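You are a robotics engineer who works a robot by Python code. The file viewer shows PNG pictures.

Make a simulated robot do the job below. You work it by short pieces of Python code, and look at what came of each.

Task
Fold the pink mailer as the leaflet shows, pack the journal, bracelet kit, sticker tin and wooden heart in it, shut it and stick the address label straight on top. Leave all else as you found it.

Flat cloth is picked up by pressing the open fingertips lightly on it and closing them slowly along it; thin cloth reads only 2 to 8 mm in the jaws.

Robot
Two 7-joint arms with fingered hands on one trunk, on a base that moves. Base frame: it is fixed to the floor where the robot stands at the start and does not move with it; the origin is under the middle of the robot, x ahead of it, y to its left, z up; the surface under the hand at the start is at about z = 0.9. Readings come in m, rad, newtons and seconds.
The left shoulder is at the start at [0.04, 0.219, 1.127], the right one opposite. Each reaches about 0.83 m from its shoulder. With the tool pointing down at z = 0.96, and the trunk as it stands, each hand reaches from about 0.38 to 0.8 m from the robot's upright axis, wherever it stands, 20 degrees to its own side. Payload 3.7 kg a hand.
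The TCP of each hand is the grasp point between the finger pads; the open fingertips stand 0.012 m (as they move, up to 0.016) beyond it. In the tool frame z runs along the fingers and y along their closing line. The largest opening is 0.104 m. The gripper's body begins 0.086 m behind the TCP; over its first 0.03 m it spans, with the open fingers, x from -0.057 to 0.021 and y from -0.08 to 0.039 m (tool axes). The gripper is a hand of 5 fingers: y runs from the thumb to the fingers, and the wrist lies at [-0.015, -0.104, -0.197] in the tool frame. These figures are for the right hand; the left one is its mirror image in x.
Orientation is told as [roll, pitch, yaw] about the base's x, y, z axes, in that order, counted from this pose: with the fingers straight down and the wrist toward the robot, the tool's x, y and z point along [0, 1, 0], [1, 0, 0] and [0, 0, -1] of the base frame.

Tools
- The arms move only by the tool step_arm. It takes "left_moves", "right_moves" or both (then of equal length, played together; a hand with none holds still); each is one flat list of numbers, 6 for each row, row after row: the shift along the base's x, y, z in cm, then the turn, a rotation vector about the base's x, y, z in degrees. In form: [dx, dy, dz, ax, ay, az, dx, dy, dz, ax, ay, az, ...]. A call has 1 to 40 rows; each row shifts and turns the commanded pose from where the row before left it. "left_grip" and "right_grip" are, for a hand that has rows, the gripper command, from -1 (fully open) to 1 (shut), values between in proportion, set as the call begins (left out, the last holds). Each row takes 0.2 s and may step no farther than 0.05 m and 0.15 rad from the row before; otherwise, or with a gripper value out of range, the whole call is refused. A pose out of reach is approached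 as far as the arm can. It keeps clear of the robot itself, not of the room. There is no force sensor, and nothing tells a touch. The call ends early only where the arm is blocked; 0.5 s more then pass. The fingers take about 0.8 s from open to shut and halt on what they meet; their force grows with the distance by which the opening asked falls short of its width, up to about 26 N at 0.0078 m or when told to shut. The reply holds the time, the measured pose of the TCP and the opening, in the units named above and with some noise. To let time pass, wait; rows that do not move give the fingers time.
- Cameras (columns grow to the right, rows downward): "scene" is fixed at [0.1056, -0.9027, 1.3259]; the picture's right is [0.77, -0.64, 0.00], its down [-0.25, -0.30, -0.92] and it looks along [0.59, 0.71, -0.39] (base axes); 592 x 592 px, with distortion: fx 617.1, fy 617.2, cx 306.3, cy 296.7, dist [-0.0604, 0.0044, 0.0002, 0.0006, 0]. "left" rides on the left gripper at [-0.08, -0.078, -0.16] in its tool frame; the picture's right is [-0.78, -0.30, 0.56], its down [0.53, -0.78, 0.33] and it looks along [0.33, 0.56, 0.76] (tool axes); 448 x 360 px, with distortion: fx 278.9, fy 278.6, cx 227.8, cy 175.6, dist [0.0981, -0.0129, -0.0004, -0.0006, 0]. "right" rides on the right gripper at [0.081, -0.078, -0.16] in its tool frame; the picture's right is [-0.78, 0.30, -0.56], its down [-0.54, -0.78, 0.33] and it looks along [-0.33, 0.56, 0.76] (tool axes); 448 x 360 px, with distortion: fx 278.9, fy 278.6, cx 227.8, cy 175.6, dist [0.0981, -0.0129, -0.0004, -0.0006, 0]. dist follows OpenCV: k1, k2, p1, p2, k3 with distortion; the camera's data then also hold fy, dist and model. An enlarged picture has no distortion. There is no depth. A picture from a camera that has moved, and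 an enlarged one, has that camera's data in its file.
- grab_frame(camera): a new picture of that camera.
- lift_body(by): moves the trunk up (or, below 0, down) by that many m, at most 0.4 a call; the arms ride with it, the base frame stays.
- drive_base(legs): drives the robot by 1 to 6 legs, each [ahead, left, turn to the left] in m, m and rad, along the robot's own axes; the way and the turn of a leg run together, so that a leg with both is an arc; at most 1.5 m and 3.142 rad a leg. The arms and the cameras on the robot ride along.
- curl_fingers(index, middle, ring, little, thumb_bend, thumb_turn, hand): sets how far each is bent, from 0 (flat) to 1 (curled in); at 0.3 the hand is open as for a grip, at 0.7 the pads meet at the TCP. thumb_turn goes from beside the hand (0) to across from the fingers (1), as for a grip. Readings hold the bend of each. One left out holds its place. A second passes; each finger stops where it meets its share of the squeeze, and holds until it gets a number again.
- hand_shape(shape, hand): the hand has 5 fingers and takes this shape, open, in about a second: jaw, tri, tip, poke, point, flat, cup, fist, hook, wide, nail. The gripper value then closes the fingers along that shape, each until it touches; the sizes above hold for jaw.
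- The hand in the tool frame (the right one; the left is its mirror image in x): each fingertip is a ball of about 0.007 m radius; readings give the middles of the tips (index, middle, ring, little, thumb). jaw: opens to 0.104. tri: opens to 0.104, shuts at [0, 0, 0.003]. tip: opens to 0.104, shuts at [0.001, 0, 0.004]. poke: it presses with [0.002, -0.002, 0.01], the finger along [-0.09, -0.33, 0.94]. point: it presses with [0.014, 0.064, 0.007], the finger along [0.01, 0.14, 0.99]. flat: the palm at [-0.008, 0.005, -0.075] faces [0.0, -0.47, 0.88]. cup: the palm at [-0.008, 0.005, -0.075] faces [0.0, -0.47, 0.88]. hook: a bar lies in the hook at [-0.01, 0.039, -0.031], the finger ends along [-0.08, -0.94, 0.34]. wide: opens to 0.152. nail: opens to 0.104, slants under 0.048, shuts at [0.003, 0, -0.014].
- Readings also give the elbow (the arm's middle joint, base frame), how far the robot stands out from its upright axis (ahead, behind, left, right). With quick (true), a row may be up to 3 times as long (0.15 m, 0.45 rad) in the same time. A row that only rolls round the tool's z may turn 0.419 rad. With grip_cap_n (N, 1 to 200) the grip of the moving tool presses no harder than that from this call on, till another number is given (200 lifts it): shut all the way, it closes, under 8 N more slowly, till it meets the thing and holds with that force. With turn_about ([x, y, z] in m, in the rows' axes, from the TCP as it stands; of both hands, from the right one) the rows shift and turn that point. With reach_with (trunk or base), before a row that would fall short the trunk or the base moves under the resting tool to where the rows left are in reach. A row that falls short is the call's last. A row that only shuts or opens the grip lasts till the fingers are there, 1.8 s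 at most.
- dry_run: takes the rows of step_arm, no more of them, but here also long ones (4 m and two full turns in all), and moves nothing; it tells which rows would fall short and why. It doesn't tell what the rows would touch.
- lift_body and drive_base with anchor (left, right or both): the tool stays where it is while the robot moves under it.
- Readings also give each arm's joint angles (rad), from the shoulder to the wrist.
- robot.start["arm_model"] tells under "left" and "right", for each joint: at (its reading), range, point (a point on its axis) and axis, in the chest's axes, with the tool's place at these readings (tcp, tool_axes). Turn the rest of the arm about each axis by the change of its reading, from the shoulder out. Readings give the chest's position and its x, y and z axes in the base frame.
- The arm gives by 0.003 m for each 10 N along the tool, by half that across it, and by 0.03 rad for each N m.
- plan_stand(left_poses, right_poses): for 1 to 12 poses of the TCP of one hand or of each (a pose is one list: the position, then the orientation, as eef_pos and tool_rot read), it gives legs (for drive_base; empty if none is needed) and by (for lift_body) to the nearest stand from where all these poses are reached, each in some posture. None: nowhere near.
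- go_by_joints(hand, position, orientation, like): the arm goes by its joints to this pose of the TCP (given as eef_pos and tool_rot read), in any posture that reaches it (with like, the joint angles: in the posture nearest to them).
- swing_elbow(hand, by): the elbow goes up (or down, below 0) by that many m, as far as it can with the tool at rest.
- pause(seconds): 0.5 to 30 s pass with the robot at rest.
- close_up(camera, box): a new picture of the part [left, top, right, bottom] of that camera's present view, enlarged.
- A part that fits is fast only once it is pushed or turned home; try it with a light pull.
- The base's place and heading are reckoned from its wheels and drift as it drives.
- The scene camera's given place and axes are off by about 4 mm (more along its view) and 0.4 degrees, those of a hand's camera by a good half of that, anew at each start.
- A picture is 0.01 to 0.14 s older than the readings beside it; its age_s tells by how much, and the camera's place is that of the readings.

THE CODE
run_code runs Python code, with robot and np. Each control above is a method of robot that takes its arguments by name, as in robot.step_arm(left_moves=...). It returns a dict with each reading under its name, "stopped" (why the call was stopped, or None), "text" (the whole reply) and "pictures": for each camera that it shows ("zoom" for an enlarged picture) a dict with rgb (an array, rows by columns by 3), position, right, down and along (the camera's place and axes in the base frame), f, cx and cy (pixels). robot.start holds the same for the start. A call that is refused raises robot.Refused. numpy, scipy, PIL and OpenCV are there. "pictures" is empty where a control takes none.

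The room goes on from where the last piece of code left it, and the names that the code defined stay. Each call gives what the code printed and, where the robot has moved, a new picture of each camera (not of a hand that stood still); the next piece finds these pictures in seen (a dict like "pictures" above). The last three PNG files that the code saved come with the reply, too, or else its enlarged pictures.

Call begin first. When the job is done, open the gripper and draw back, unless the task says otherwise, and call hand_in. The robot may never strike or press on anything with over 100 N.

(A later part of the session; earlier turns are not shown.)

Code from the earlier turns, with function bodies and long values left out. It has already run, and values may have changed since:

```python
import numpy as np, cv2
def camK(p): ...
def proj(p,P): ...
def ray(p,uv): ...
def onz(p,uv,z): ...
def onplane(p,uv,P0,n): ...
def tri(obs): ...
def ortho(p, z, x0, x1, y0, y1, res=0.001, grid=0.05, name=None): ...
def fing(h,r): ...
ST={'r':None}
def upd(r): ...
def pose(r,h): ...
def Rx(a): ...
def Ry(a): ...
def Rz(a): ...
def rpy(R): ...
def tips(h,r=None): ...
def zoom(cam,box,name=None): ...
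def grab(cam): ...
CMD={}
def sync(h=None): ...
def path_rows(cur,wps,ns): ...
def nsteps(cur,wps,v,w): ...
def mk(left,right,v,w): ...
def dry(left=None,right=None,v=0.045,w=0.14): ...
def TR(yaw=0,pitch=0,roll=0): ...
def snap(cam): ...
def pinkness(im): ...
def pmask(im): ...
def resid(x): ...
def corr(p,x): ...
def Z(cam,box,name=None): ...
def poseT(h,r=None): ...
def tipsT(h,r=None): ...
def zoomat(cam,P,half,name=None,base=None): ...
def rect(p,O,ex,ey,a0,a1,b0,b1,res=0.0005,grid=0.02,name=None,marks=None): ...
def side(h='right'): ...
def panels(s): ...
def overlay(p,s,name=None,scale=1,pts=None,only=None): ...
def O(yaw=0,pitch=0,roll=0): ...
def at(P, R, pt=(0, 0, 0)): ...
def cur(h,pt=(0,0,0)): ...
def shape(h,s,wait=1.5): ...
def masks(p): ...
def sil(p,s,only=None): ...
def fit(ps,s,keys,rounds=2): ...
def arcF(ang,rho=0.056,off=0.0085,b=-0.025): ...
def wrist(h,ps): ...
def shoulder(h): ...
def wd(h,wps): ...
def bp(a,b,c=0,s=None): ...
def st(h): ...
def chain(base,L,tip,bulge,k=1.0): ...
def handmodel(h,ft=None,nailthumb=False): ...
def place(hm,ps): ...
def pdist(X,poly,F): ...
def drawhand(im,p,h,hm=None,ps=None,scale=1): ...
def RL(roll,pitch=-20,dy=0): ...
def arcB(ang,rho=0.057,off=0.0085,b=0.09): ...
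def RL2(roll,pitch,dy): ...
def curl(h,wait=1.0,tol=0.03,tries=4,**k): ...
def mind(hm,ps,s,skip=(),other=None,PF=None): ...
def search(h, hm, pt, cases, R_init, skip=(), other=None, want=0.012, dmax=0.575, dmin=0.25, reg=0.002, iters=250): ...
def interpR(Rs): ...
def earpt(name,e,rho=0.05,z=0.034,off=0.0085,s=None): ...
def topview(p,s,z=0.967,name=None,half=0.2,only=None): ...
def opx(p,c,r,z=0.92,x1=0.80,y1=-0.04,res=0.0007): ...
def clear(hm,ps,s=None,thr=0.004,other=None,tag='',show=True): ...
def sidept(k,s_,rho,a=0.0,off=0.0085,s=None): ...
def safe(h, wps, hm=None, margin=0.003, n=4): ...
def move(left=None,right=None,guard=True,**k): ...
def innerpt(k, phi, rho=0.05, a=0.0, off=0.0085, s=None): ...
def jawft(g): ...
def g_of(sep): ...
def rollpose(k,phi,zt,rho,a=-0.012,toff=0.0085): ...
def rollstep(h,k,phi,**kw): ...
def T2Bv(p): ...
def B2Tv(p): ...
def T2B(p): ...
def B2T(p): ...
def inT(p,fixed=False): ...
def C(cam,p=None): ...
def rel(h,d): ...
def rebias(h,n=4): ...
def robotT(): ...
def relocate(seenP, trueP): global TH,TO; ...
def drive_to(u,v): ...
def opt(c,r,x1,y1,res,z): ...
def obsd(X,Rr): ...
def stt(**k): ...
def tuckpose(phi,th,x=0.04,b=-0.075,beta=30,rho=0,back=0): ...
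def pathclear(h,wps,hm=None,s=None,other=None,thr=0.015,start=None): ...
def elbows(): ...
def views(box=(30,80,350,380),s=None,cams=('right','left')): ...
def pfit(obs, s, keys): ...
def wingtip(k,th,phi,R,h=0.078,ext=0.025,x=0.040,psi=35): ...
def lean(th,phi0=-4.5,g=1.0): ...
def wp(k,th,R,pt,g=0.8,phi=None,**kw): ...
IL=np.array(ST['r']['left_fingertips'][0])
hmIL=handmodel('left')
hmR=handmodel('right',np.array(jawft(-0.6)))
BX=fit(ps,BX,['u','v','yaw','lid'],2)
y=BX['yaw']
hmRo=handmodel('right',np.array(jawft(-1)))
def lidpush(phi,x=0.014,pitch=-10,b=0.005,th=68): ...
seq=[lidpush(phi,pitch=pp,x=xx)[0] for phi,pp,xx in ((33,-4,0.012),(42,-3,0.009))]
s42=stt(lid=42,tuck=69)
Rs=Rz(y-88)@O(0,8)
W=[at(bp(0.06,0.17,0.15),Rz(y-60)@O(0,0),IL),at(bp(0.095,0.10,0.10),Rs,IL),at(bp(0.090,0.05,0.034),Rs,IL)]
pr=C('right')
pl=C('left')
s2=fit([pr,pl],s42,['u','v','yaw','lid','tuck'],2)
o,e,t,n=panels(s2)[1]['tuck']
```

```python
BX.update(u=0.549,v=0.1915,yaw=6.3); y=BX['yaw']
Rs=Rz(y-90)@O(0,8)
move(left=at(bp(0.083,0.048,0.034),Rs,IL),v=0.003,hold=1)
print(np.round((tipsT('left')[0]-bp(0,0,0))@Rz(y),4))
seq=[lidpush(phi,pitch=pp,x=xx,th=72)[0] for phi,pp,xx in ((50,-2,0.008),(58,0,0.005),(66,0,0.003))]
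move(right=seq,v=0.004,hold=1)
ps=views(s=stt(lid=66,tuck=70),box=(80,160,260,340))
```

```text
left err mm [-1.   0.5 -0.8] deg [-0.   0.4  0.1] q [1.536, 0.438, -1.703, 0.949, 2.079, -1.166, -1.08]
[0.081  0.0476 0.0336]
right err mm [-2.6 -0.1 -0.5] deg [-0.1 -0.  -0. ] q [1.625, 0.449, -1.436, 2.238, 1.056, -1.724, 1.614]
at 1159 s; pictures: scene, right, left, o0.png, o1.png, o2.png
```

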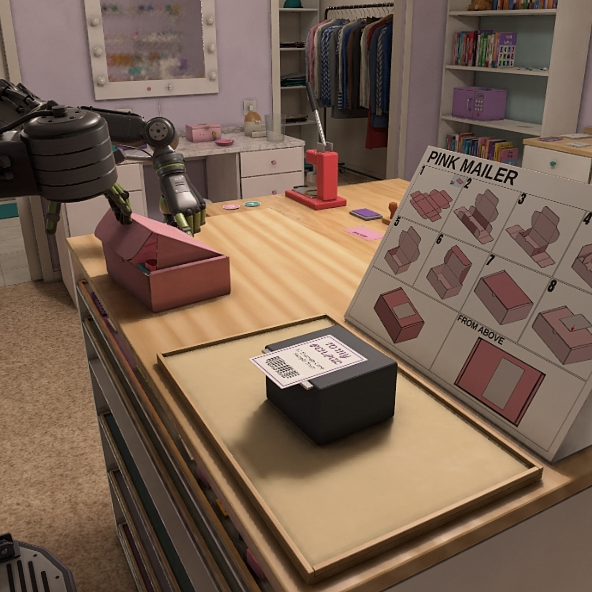

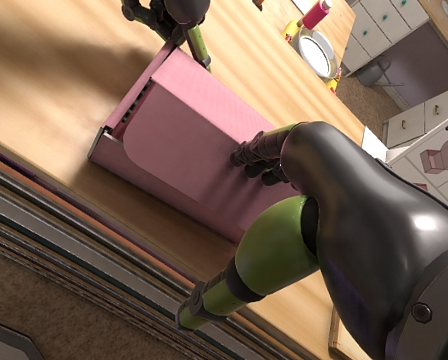

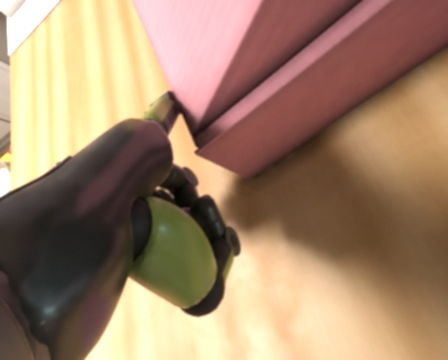

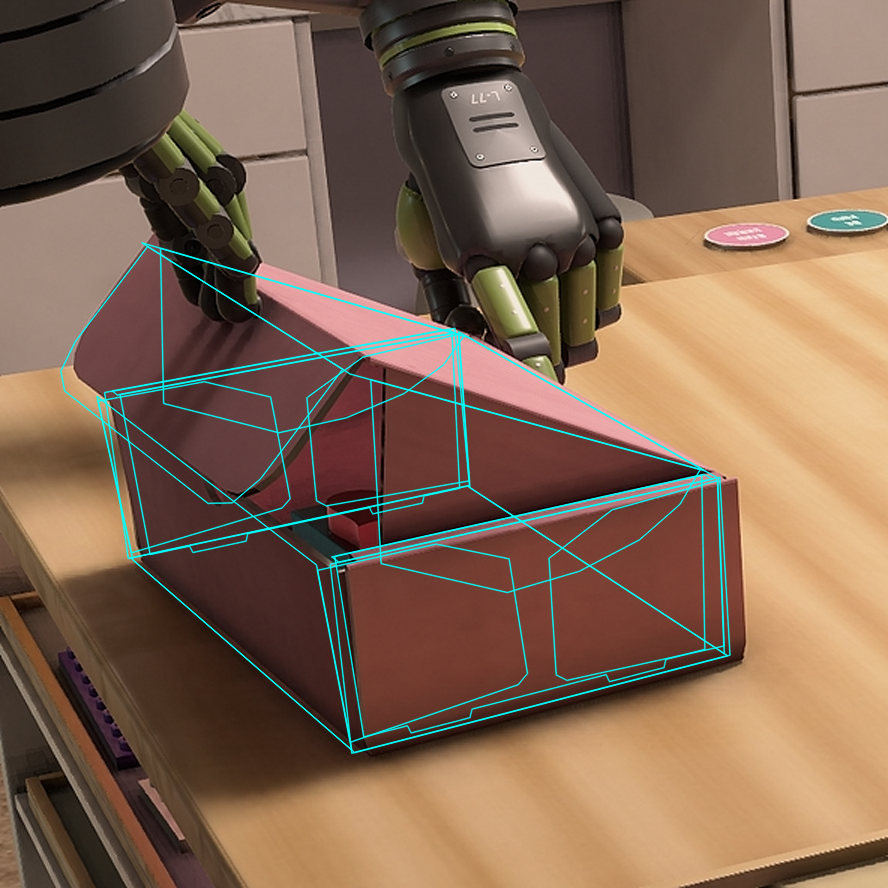

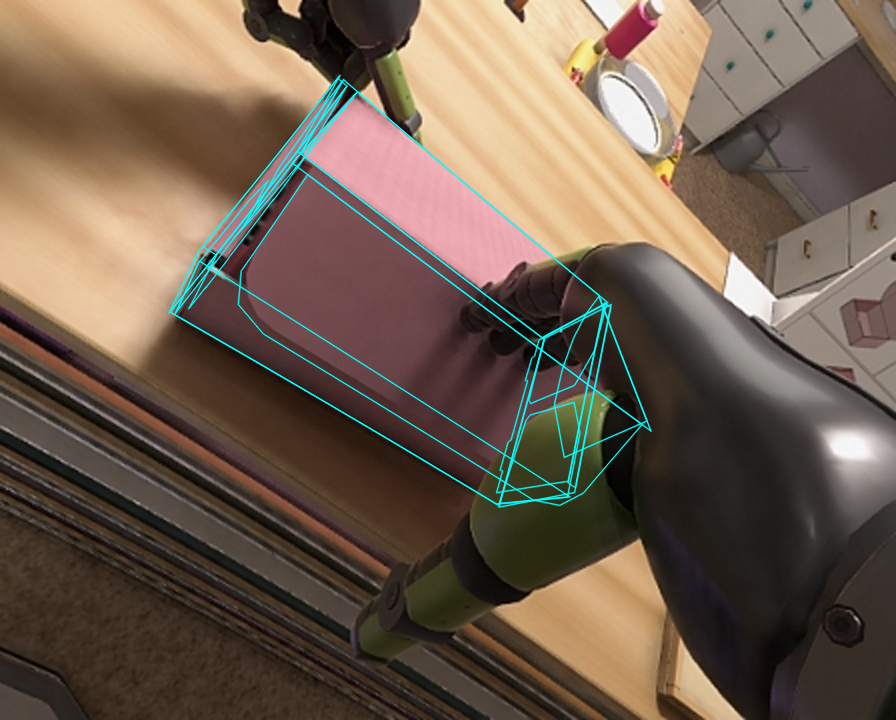

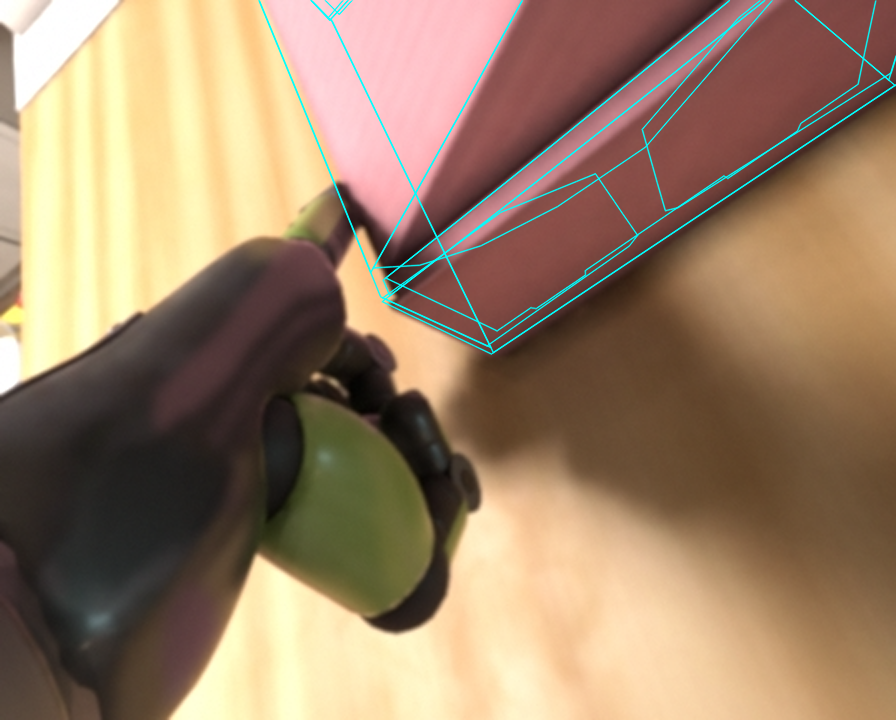

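```python
move(left=rel('left',Rz(y)@np.array([0.002,0,0])),v=0.003)
seq=[lidpush(phi,pitch=0,x=0.008,th=70)[0] for phi in (55,45,35,28)]
seq.append((seq[-1][0]+np.array([0,0,0.02]),seq[-1][1]))
move(right=seq,v=0.008,hold=3)
pr=C('right'); pl=C('left')
s2=fit([pr,pl],stt(lid=35,tuck=68),['u','v','yaw','lid','tuck'],2)
ps=views(s=s2,box=(80,160,260,340))
```

```text
left err mm [-2.2  0.2  0.4] deg [-0.1  0.2  0.1] q [1.534, 0.433, -1.7, 0.937, 2.08, -1.169, -1.087]
right err mm [ 0.6  0.2 -0.7] deg [-0.   0.1  0. ] q [1.768, 0.408, -1.318, 1.92, 1.211, -1.703, 1.342]
{'u': 0.549, 'v': 0.1911, 'yaw': 9.3, 'lid': 47.4, 'tuck': 68.5}
at 1165 s; pictures: scene, right, left, o0.png, o1.png, o2.png
```

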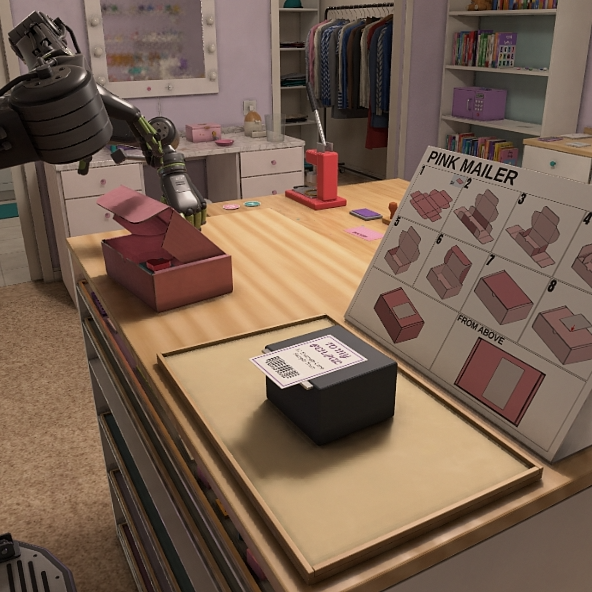

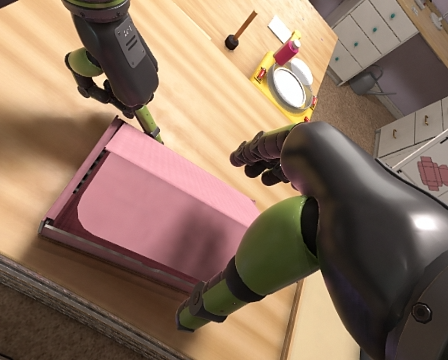

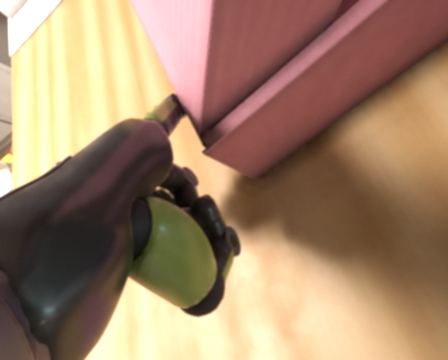

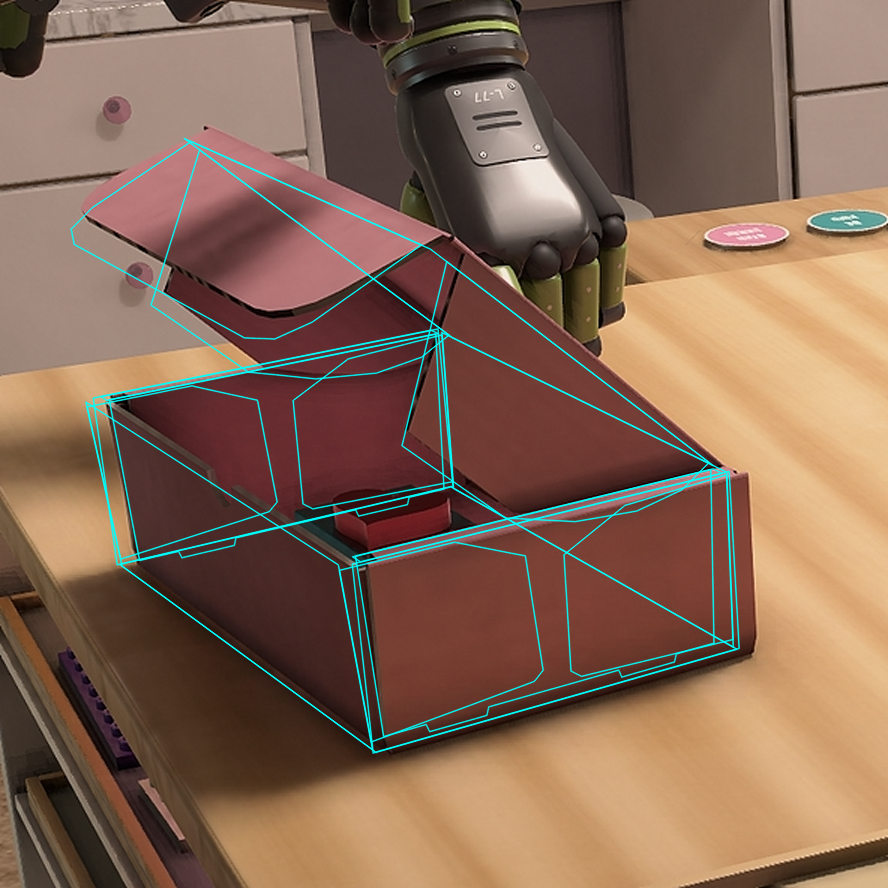

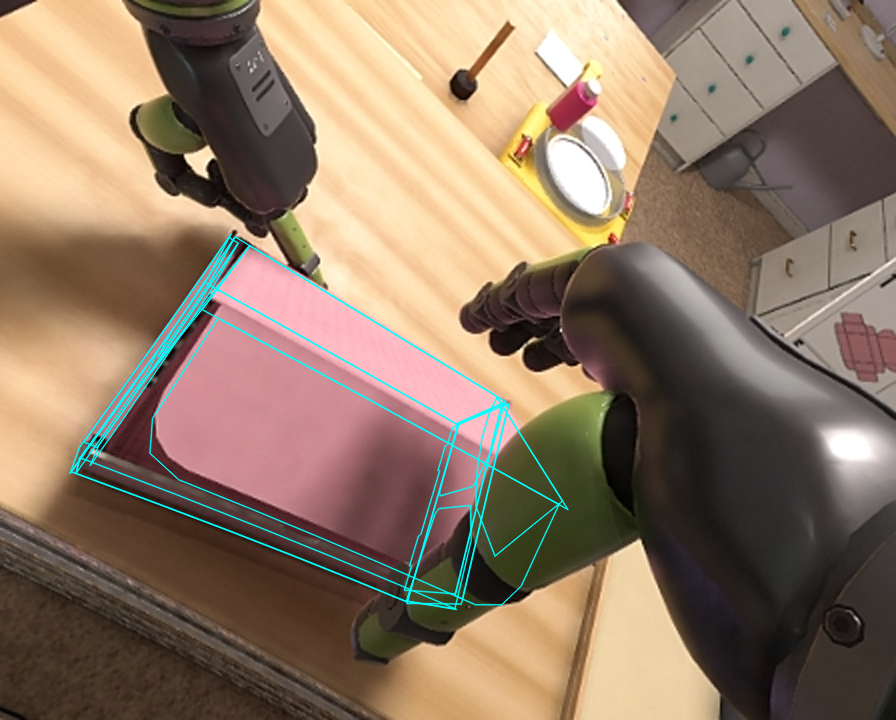

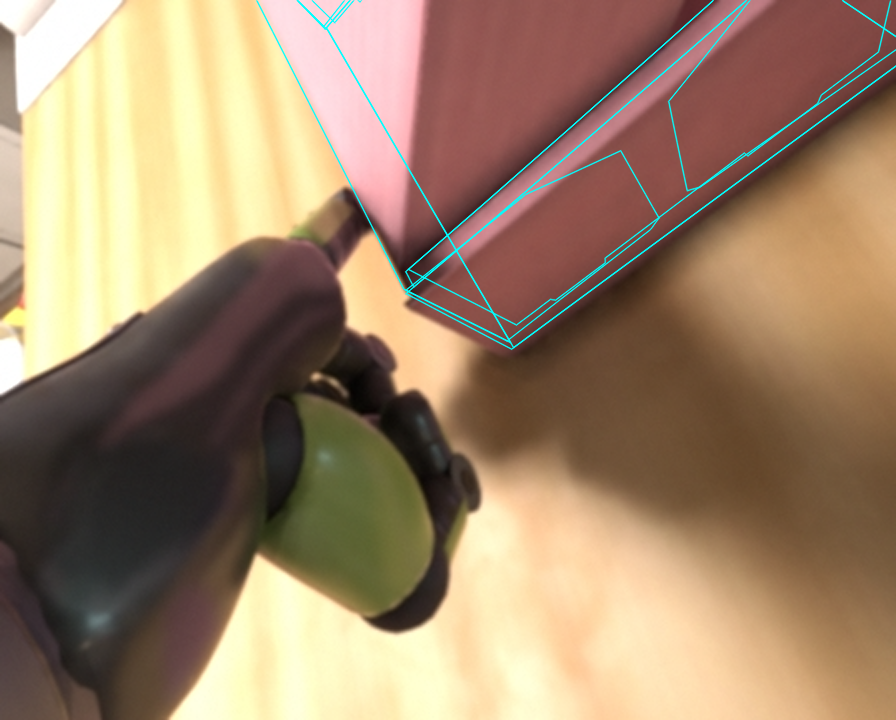

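```python
BX.update(u=s2['u'],v=s2['v'],yaw=9.2,lid=46.5,tuck=68); y=BX['yaw']
TT=np.array([0.0,-0.049,0.003]); FF=np.array([-0.0023,0.049,0.0038])
def entry(phi,th,x,b=0.04,gap=0.0,pitch=None):
    s=stt(lid=phi,tuck=th); F=panels(s)[1]; o,e,t,n=F['tuck']; P=o+e*x+t*b-n*0.0085
    ol,el,tl,nl=F['lid']
    if pitch is None:
        from scipy.optimize import brentq
        f=lambda pp:(-(P+O(y,pp)@(FF-TT)-ol)@nl-0.0085-gap)
        pitch=brentq(f,-30,35)
    R=O(y,pitch); d=(P+R@(FF-TT)-ol)@el
    return at(P,R,TT),s,pitch,d,(P-bp(0,0,0.0695))@Rz(y)
for a_ in ((46.5,68,0.048,0.012),(48,85,0.048,0.008),(49,100,0.048,0.004),(50,110,0.048,0.002),(56,110,0.048,0),(62,109,0.045,0),(67,108,0.038,0),(72,106,0.028,0),(76,104,0.02,0)):
    w,s,pp,d,P=entry(a_[0],a_[1],a_[2],gap=a_[3])
    o=clear(hmR,w,s,0.008,other=(hmIL,CMD['left']),show=False)
    tk=panels(s)[1]['tuck']; tip=(tk[0]+tk[1]*0.062-bp(0,0,0.0695))@Rz(y)
    print(a_,'pitch %.1f d %.3f'%(pp,d),np.round(P,4),'tip',np.round(tip[[0,2]],4),{a[0]+'/'+a[1]:round(v*1000) for a,v in o.items()})
print((tipsT('left')[0]-bp(0,0,0))@Rz(y))
```

```text
(46.5, 68, 0.048, 0.012) pitch 5.1 d 0.091 [-0.0746  0.04    0.0883] tip [-0.0841  0.075 ] {'thumbT/tuck': 0}
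(48, 85, 0.048, 0.008) pitch 2.3 d 0.080 [-0.0712  0.04    0.0712] tip [-0.0759  0.0555] {'thumbT/tuck': 0}
(49, 100, 0.048, 0.004) pitch 3.1 d 0.065 [-0.0642  0.04    0.0589] tip [-0.0644  0.0426] {'indexT/lid': 4, 'middleT/lid': 4, 'ringT/lid': 7, 'thumb2/tuck': 5, 'thumbT/tuck': 1}
(50, 110, 0.048, 0.002) pitch 4.1 d 0.054 [-0.0583  0.04    0.0515] tip [-0.0555  0.0354] {'indexT/lid': 2, 'middleT/lid': 2, 'ringT/lid': 5, 'thumb1/lid': 0, 'thumb2/lid': 3, 'thumb1/tuck': 0, 'thumb2/tuck': 1, 'thumbT/tuck': 1}
(56, 110, 0.048, 0) pitch -0.5 d 0.053 [-0.063   0.04    0.0375] tip [-0.0585  0.0217] {'indexT/lid': 0, 'middleT/lid': 0, 'ringT/lid': 3, 'thumb1/lid': -1, 'thumb2/lid': 2, 'thumb1/tuck': -1, 'thumb2/tuck': 0, 'thumbT/tuck': 1}
(62, 109, 0.045, 0) pitch -4.6 d 0.053 [-0.0664  0.04    0.0262] tip [-0.0611  0.008 ] {'indexT/lid': 0, 'middleT/lid': 0, 'ringT/lid': 3, 'thumb1/lid': 0, 'thumb2/lid': 1, 'thumb1/tuck': 0, 'thumb2/tuck': 0, 'thumbT/tuck': 1}
(67, 108, 0.038, 0) pitch -5.1 d 0.052 [-0.0682  0.04    0.0211] tip [-0.0623 -0.0036] {'indexT/lid': 0, 'middleT/lid': 0, 'ringT/lid': 3, 'thumb1/lid': 3, 'thumb2/lid': -2, 'thumb1/tuck': 3, 'thumb2/tuck': -2, 'thumbT/tuck': -1}
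(72, 106, 0.028, 0) pitch -3.9 d 0.052 [-0.0703  0.04    0.019 ] tip [-0.0637 -0.0154] {'indexT/lid': 0, 'middleT/lid': 0, 'ringT/lid': 3, 'thumb2/lid': -4, 'thumbT/lid': 0, 'thumb2/tuck': -4, 'thumbT/tuck': -2}
(76, 104, 0.02, 0) pitch -3.1 d 0.052 [-0.072   0.04    0.0173] tip [-0.0644 -0.0249] {'thumbT/F': 8, 'indexT/lid': 0, 'middleT/lid': 0, 'ringT/lid': 4, 'thumb2/lid': -4, 'thumbT/lid': -3, 'thumb2/tuck': -4, 'thumbT/tuck': -3}
[0.08528033 0.04509924 0.03374977]
at 1165 s; pictures: none, as the robot has not moved
```

```python
for g in (-0.4,-0.2,0.0):
    ft=np.array(jawft(g)); hmE=handmodel('right',ft); TT=ft[4].copy(); FF=(ft[0]+ft[1])/2
    print('g',g,np.round(TT,4),np.round(FF,4))
    for a_ in ((46.5,68,0.048,0.010),(49,100,0.048,0.004),(50,110,0.048,0.002),(56,110,0.048,0),(62,109,0.045,0),(67,108,0.038,0),(72,106,0.028,0),(76,104,0.02,0)):
        try: w,s,pp,d,P=entry(a_[0],a_[1],a_[2],gap=a_[3])
        except Exception as e: print(a_,e); continue
        o=clear(hmE,w,s,0.008,other=(hmIL,CMD['left']),show=False)
        print('  ',a_,'pitch %.1f d %.3f'%(pp,d),{a[0]+'/'+a[1]:round(v*1000) for a,v in o.items() if a[0] not in('indexT','middleT','ringT')})
```

```text
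g -0.4 [-0.0002 -0.0437  0.0033] [-0.0026  0.0436  0.0036]
   (46.5, 68, 0.048, 0.01) pitch 1.2 d 0.104 {'thumbT/tuck': 0}
   (49, 100, 0.048, 0.004) pitch -2.6 d 0.079 {'thumbT/tuck': 0}
   (50, 110, 0.048, 0.002) pitch -1.1 d 0.068 {'thumb2/tuck': 7, 'thumbT/tuck': 0}
   (56, 110, 0.048, 0) pitch -5.4 d 0.067 {'thumb2/tuck': 7, 'thumbT/tuck': 0}
   (62, 109, 0.045, 0) pitch -9.1 d 0.066 {'thumb2/tuck': 6, 'thumbT/tuck': 0}
   (67, 108, 0.038, 0) pitch -8.8 d 0.064 {'thumb2/lid': 7, 'thumb2/tuck': 5, 'thumbT/tuck': 0}
   (72, 106, 0.028, 0) pitch -6.6 d 0.063 {'thumb2/lid': 3, 'thumbT/lid': 5, 'thumb2/tuck': 3, 'thumbT/tuck': 0}
   (76, 104, 0.02, 0) pitch -5.1 d 0.063 {'thumb2/lid': 1, 'thumbT/lid': 2, 'thumb2/tuck': 1, 'thumbT/tuck': 0}
g -0.2 [-0.0001 -0.0384  0.0029] [-0.0026  0.0381  0.0039]
   (46.5, 68, 0.048, 0.01) pitch -7.4 d 0.120 {'thumbT/tuck': 0}
   (49, 100, 0.048, 0.004) pitch -11.7 d 0.096 {'thumbT/tuck': 0}
   (50, 110, 0.048, 0.002) pitch -9.4 d 0.084 {'thumbT/tuck': 0}
   (56, 110, 0.048, 0) pitch -13.1 d 0.082 {'thumbT/tuck': 0}
   (62, 109, 0.045, 0) pitch -16.2 d 0.081 {'thumbT/tuck': 0}
   (67, 108, 0.038, 0) pitch -14.7 d 0.078 {'thumbT/tuck': 0}
   (72, 106, 0.028, 0) pitch -11.1 d 0.075 {'thumb2/tuck': 8, 'thumbT/tuck': 0}
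   (76, 104, 0.02, 0) pitch -8.6 d 0.075 {'thumb2/lid': 6, 'thumbT/lid': 6, 'thumb2/tuck': 6, 'thumbT/tuck': 0}
g 0.0 [-0.0004 -0.0342  0.0024] [-0.0024  0.0327  0.0042]
   (46.5, 68, 0.048, 0.01) pitch -20.2 d 0.137 {'thumbT/tuck': 0}
   (49, 100, 0.048, 0.004) pitch -25.5 d 0.115 {'thumbT/tuck': 0}
   (50, 110, 0.048, 0.002) pitch -21.3 d 0.101 {'thumbT/tuck': 0}
   (56, 110, 0.048, 0) pitch -23.9 d 0.097 {'thumbT/tuck': 0}
   (62, 109, 0.045, 0) pitch -25.8 d 0.095 {'thumbT/tuck': 0}
   (67, 108, 0.038, 0) pitch -22.2 d 0.090 {'thumbT/tuck': 0}
   (72, 106, 0.028, 0) pitch -16.6 d 0.087 {'thumbT/tuck': 0}
   (76, 104, 0.02, 0) pitch -12.9 d 0.085 {'thumbT/tuck': 0}
at 1165 s; pictures: none, as the robot has not moved
```

```python
g=-0.3
w,s,pp,d,P=entry(46.5,68,0.048,pitch=-3)
move(right=(w[0]+np.array([0,0,0.04]),w[1]),v=0.015,rg=g,hold=3); rebias('right',2)
ft=np.array(ST['r']['right_fingertips']); hmE=handmodel('right',ft); TT=ft[4].copy(); FF=(ft[0]+ft[1])/2; print(TT,FF)
seq=[entry(46.5,66,0.048,pitch=-3)[0]]+[entry(a,b,0.048,gap=c)[0] for a,b,c in ((47.5,80,0.008),(48.5,92,0.006),(49.5,102,0.004),(51,111,0.002))]
move(right=seq[0],v=0.008); move(right=seq[1:],v=0.004,w=0.04,hold=1)
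print(ST['r']['right_fingertips'])
ps=views(s=stt(lid=51,tuck=108),box=(80,160,260,340))
```

```text
right err mm [-0.5  1.1 -1.1] deg [ 0.2 -0.  -0.2] q [1.719, 0.34, -1.368, 1.904, 1.093, -1.637, 1.358]
[-0.0002 -0.0416  0.0031] [-0.0021  0.0404  0.004 ]
right err mm [-0.5 -0.6  0. ] deg [ 0.2 -0.  -0.2] q [1.651, 0.349, -1.415, 1.915, 1.012, -1.592, 1.372]
right err mm [-0.5 -0.8  0.4] deg [-0.5  0.1  0.3] q [1.578, 0.349, -1.484, 1.904, 0.869, -1.522, 1.384]
[[0.006, 0.0399, 0.0038], [-0.0113, 0.0406, 0.0044], [-0.0276, 0.0412, -0.0001], [-0.0419, 0.0386, -0.0123], [-0.0002, -0.0416, 0.0031]]
at 1171 s; pictures: scene, right, o0.png, o1.png, o2.png
```

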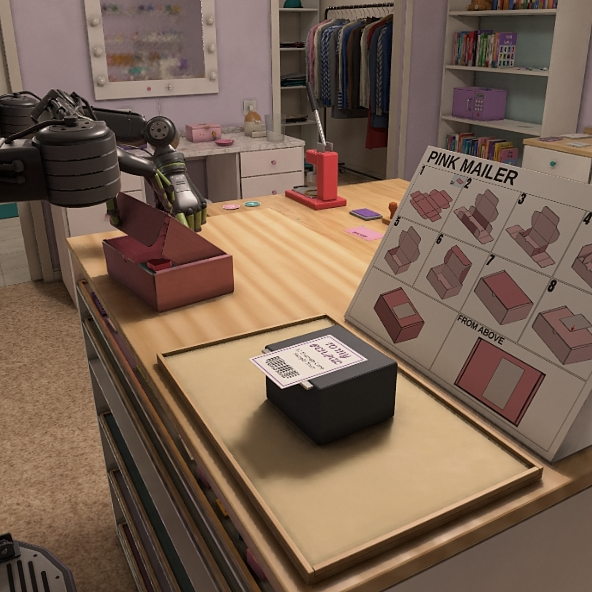

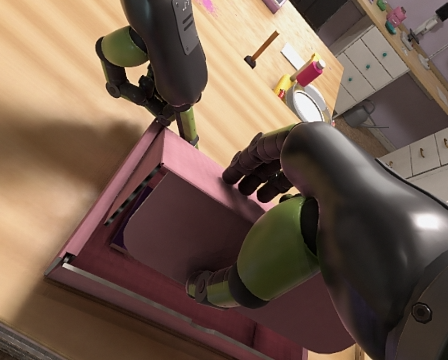

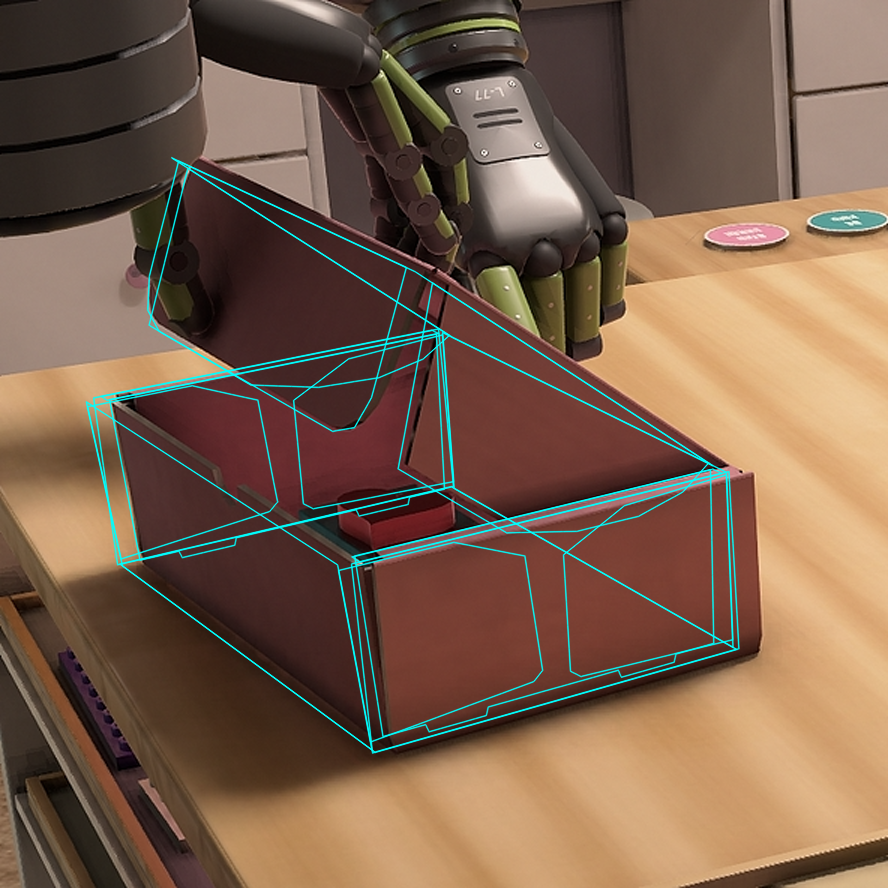

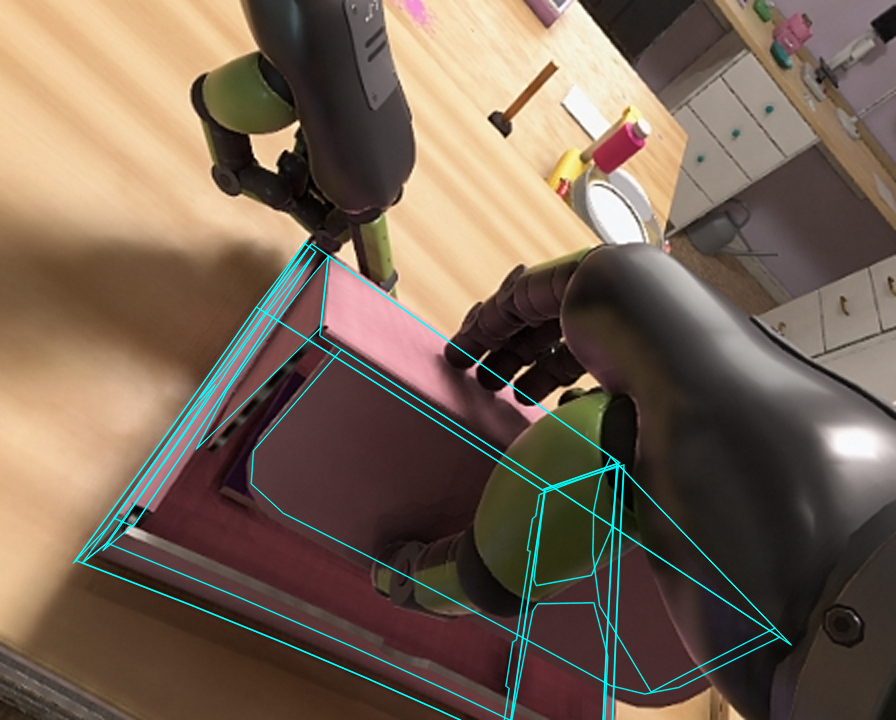

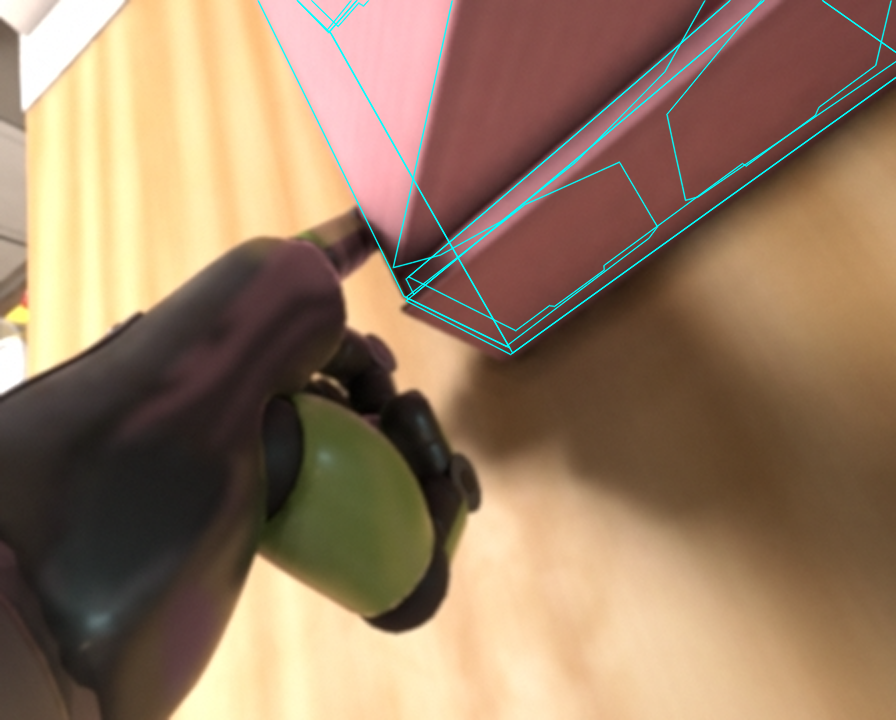

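```python
pr=ps[1]
s3=pfit([(pr,'F',(0.069,0.111),(122,530),2),(pr,'lid',(0.1415,0.1015),(324,330),2),(pr,'lid',(0,0.1015),(330,259),2),(pr,'tuck',(0.057,0.089),(246,487),2),(pr,'tuck',(0.057,-0.089),(700,695),2),(pr,'base',(-0.073,0.115),(88,553),2),(pr,'F',(0.069,0.0),(397,653),2)],stt(lid=51,tuck=105),['u','v','yaw','F','lid','tuck'])
overlay(pr,s3,'o1.png',2)
BX.update(u=0.552)
seq=[entry(a,b,c)[0] for a,b,c in ((56,110,0.048),(61,109,0.046))]
move(right=seq,v=0.003,w=0.03,hold=2)
ps=views(s=stt(lid=61,tuck=106),box=(90,190,210,310),cams=('right',))
```

```text
{'u': 0.5548, 'v': 0.1924, 'yaw': 10.8, 'F': 86.4, 'lid': 49.2, 'tuck': 93.7} [ -2.   4.  12. -16.  -4. -11.  11.  13. -28.   9.  -9.   3.  12.  -2.]
right err mm [0.  0.1 2. ] deg [-0.2 -0.   0.1] q [1.529, 0.372, -1.539, 2.011, 0.682, -1.527, 1.489]
at 1174 s; pictures: scene, right, o0.png, o1.png
```

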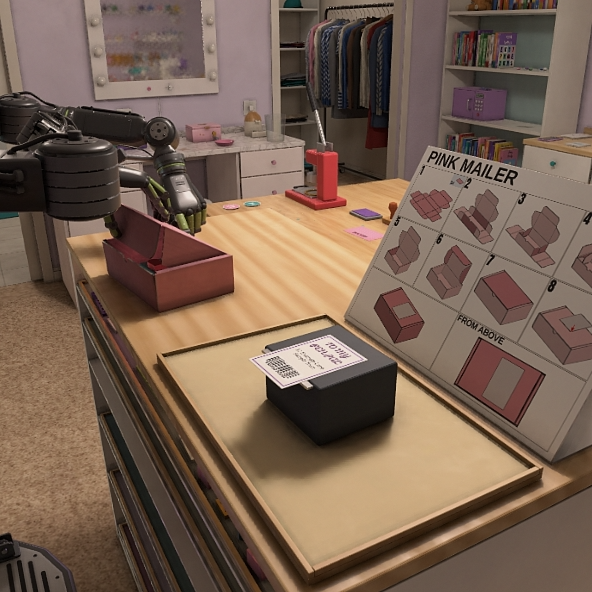

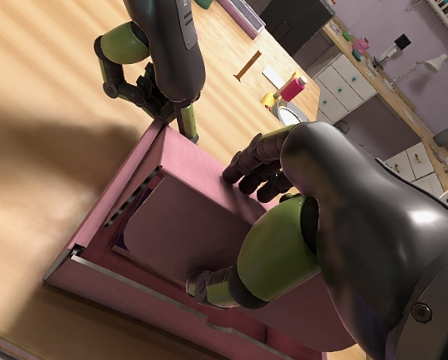

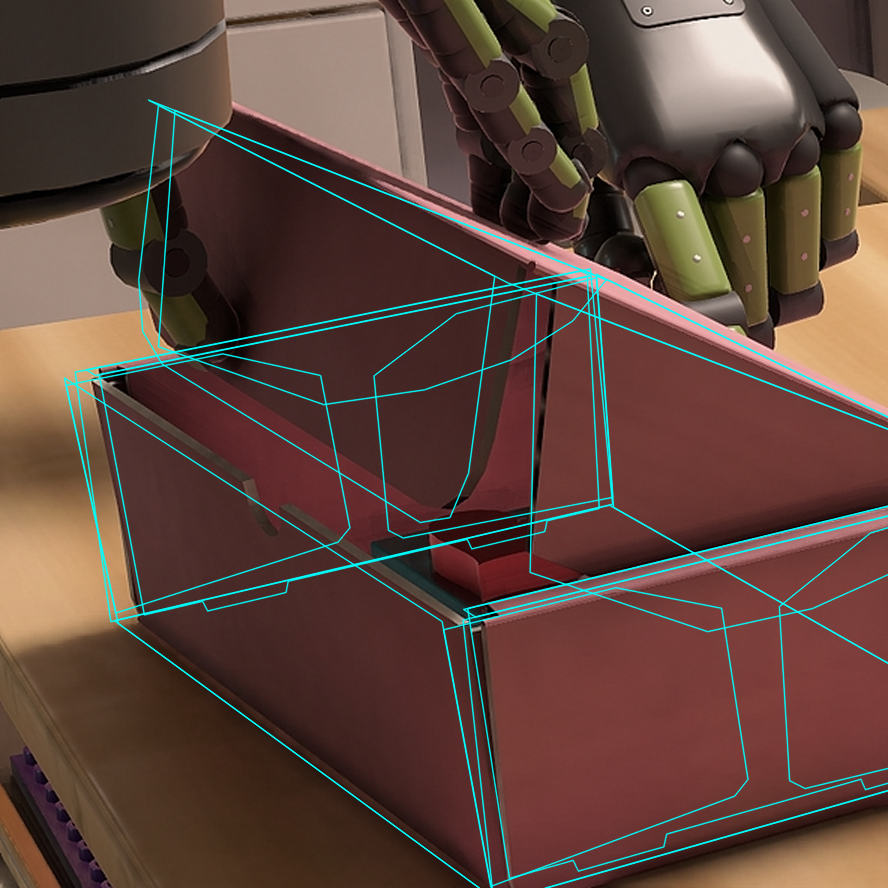

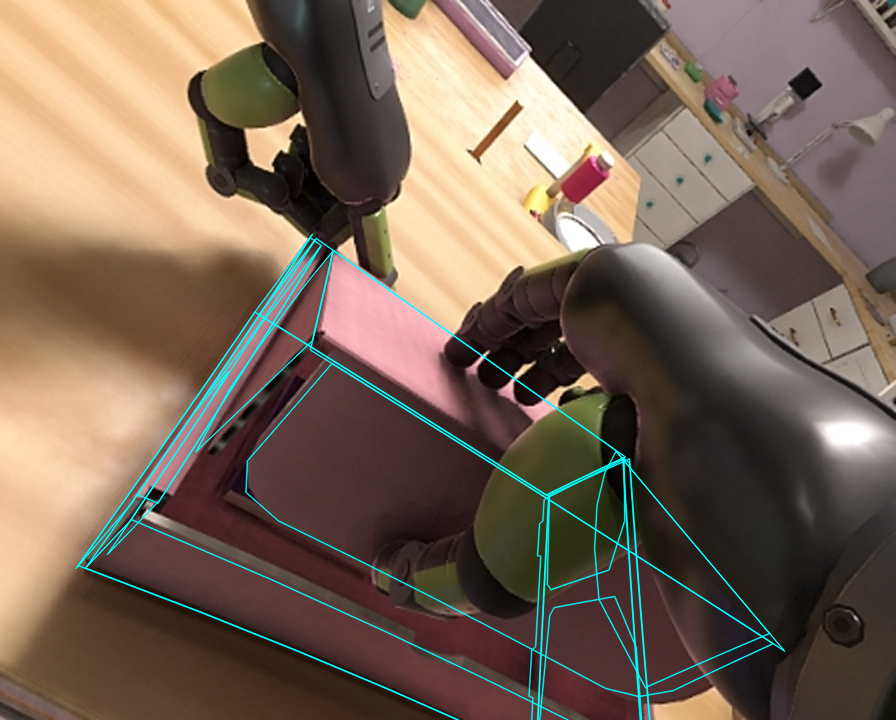

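```python
seq=[entry(a,b,c)[0] for a,b,c in ((67,108,0.039),(73,106,0.028))]
move(right=seq,v=0.0025,w=0.03,hold=2)
ps=views(s=stt(lid=71,tuck=104),box=(90,190,210,310),cams=('right',))
```

```text
right err mm [-0.7 -1.4  3.6] deg [-0.2 -0.7  0.3] q [1.517, 0.374, -1.557, 2.005, 0.693, -1.513, 1.491]
at 1176 s; pictures: scene, right, left, o0.png, o1.png
```

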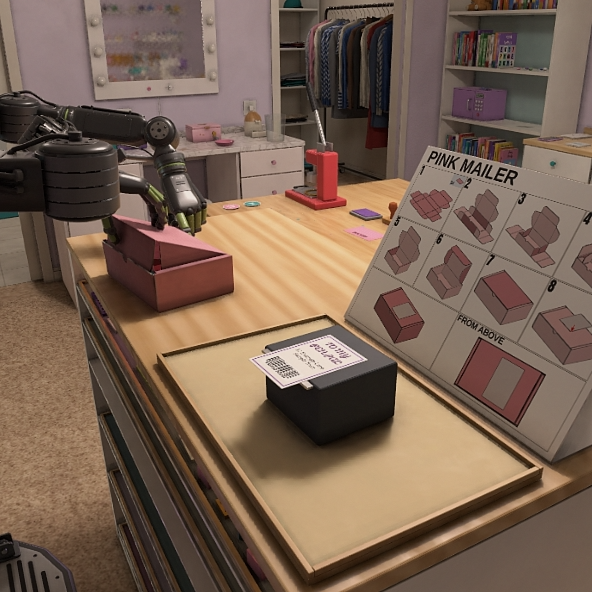

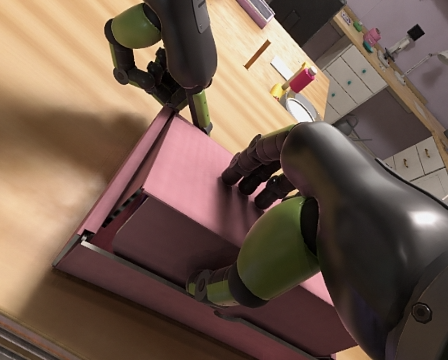

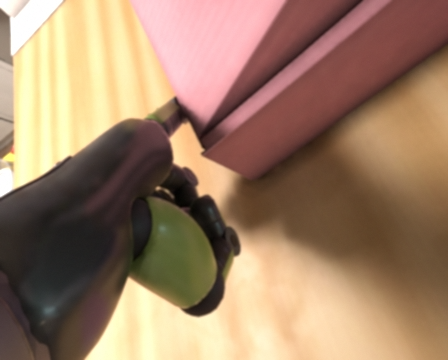

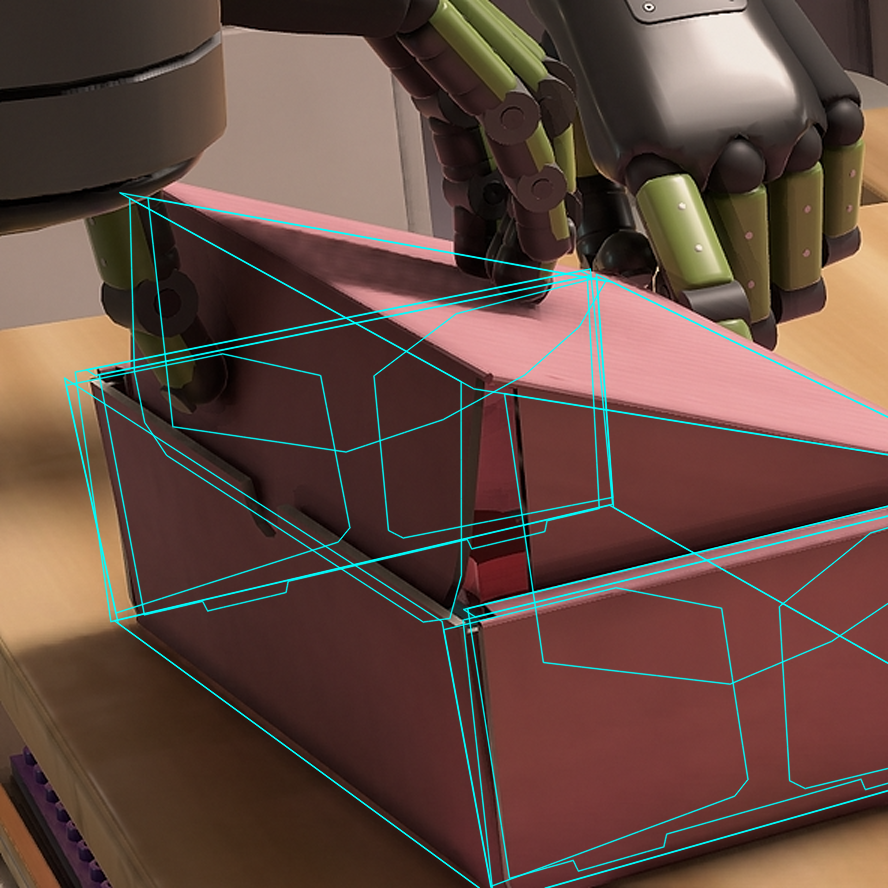

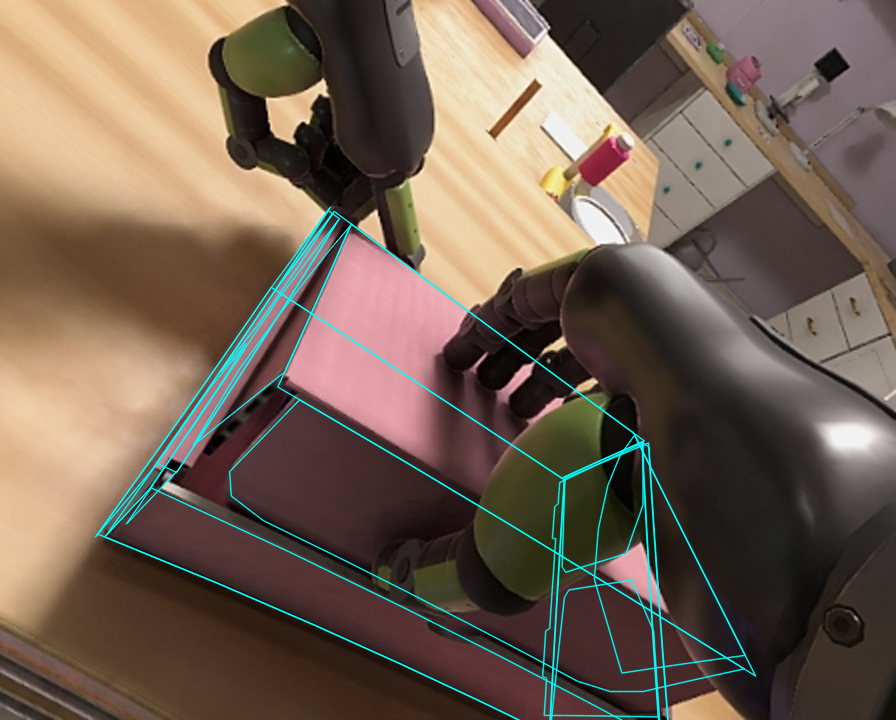

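```python
w=entry(76,105,0.022)[0]
move(right=w,v=0.002,w=0.03,hold=1)
curl('right',thumb_bend=0.3,wait=1.0)
FF=(np.array(ST['r']['right_fingertips'][0])+np.array(ST['r']['right_fingertips'][1]))/2
o,e,t,n=panels(stt(lid=74))[1]['lid']; c=(poseT('right')[0]+poseT('right')[1]@FF-o)@np.array([e,t,n]).T; print(c)
def lidpress(phi,d,b,pitch,extra=0.0):
    o,e,t,n=panels(stt(lid=phi))[1]['lid']; return at(o+e*d+t*b-n*(0.0085-extra),O(y,pitch),FF)
d0,b0=c[0],c[1]
seq=[lidpress(phi,d0,b0,pp,ex) for phi,pp,ex in ((79,-3,0.002),(84,3,0.003))]
move(right=seq,v=0.002,w=0.03,hold=2)
ps=views(s=stt(lid=84,tuck=96),box=(90,190,250,350),cams=('right',))
```

```text
right err mm [ 0.2 -0.9  2.7] deg [-0.2 -0.7  0.2] q [1.511, 0.37, -1.552, 1.988, 0.717, -1.51, 1.477]
right [0.46, 0.44, 0.49, 0.5, 0.35, 1.0] [[0.0065, 0.0381, 0.0036], [-0.0109, 0.0396, 0.0031], [-0.0264, 0.0356, 0.0], [-0.0432, 0.0358, -0.0125], [-0.004, -0.0594, 0.0007]]
[ 0.07110598  0.03729119 -0.00845044]
right err mm [ 1.2 -1.6  1.2] deg [-0.4  0.1  0.3] q [1.517, 0.344, -1.489, 1.85, 0.96, -1.511, 1.34]
at 1182 s; pictures: scene, right, left, o0.png, o1.png
```

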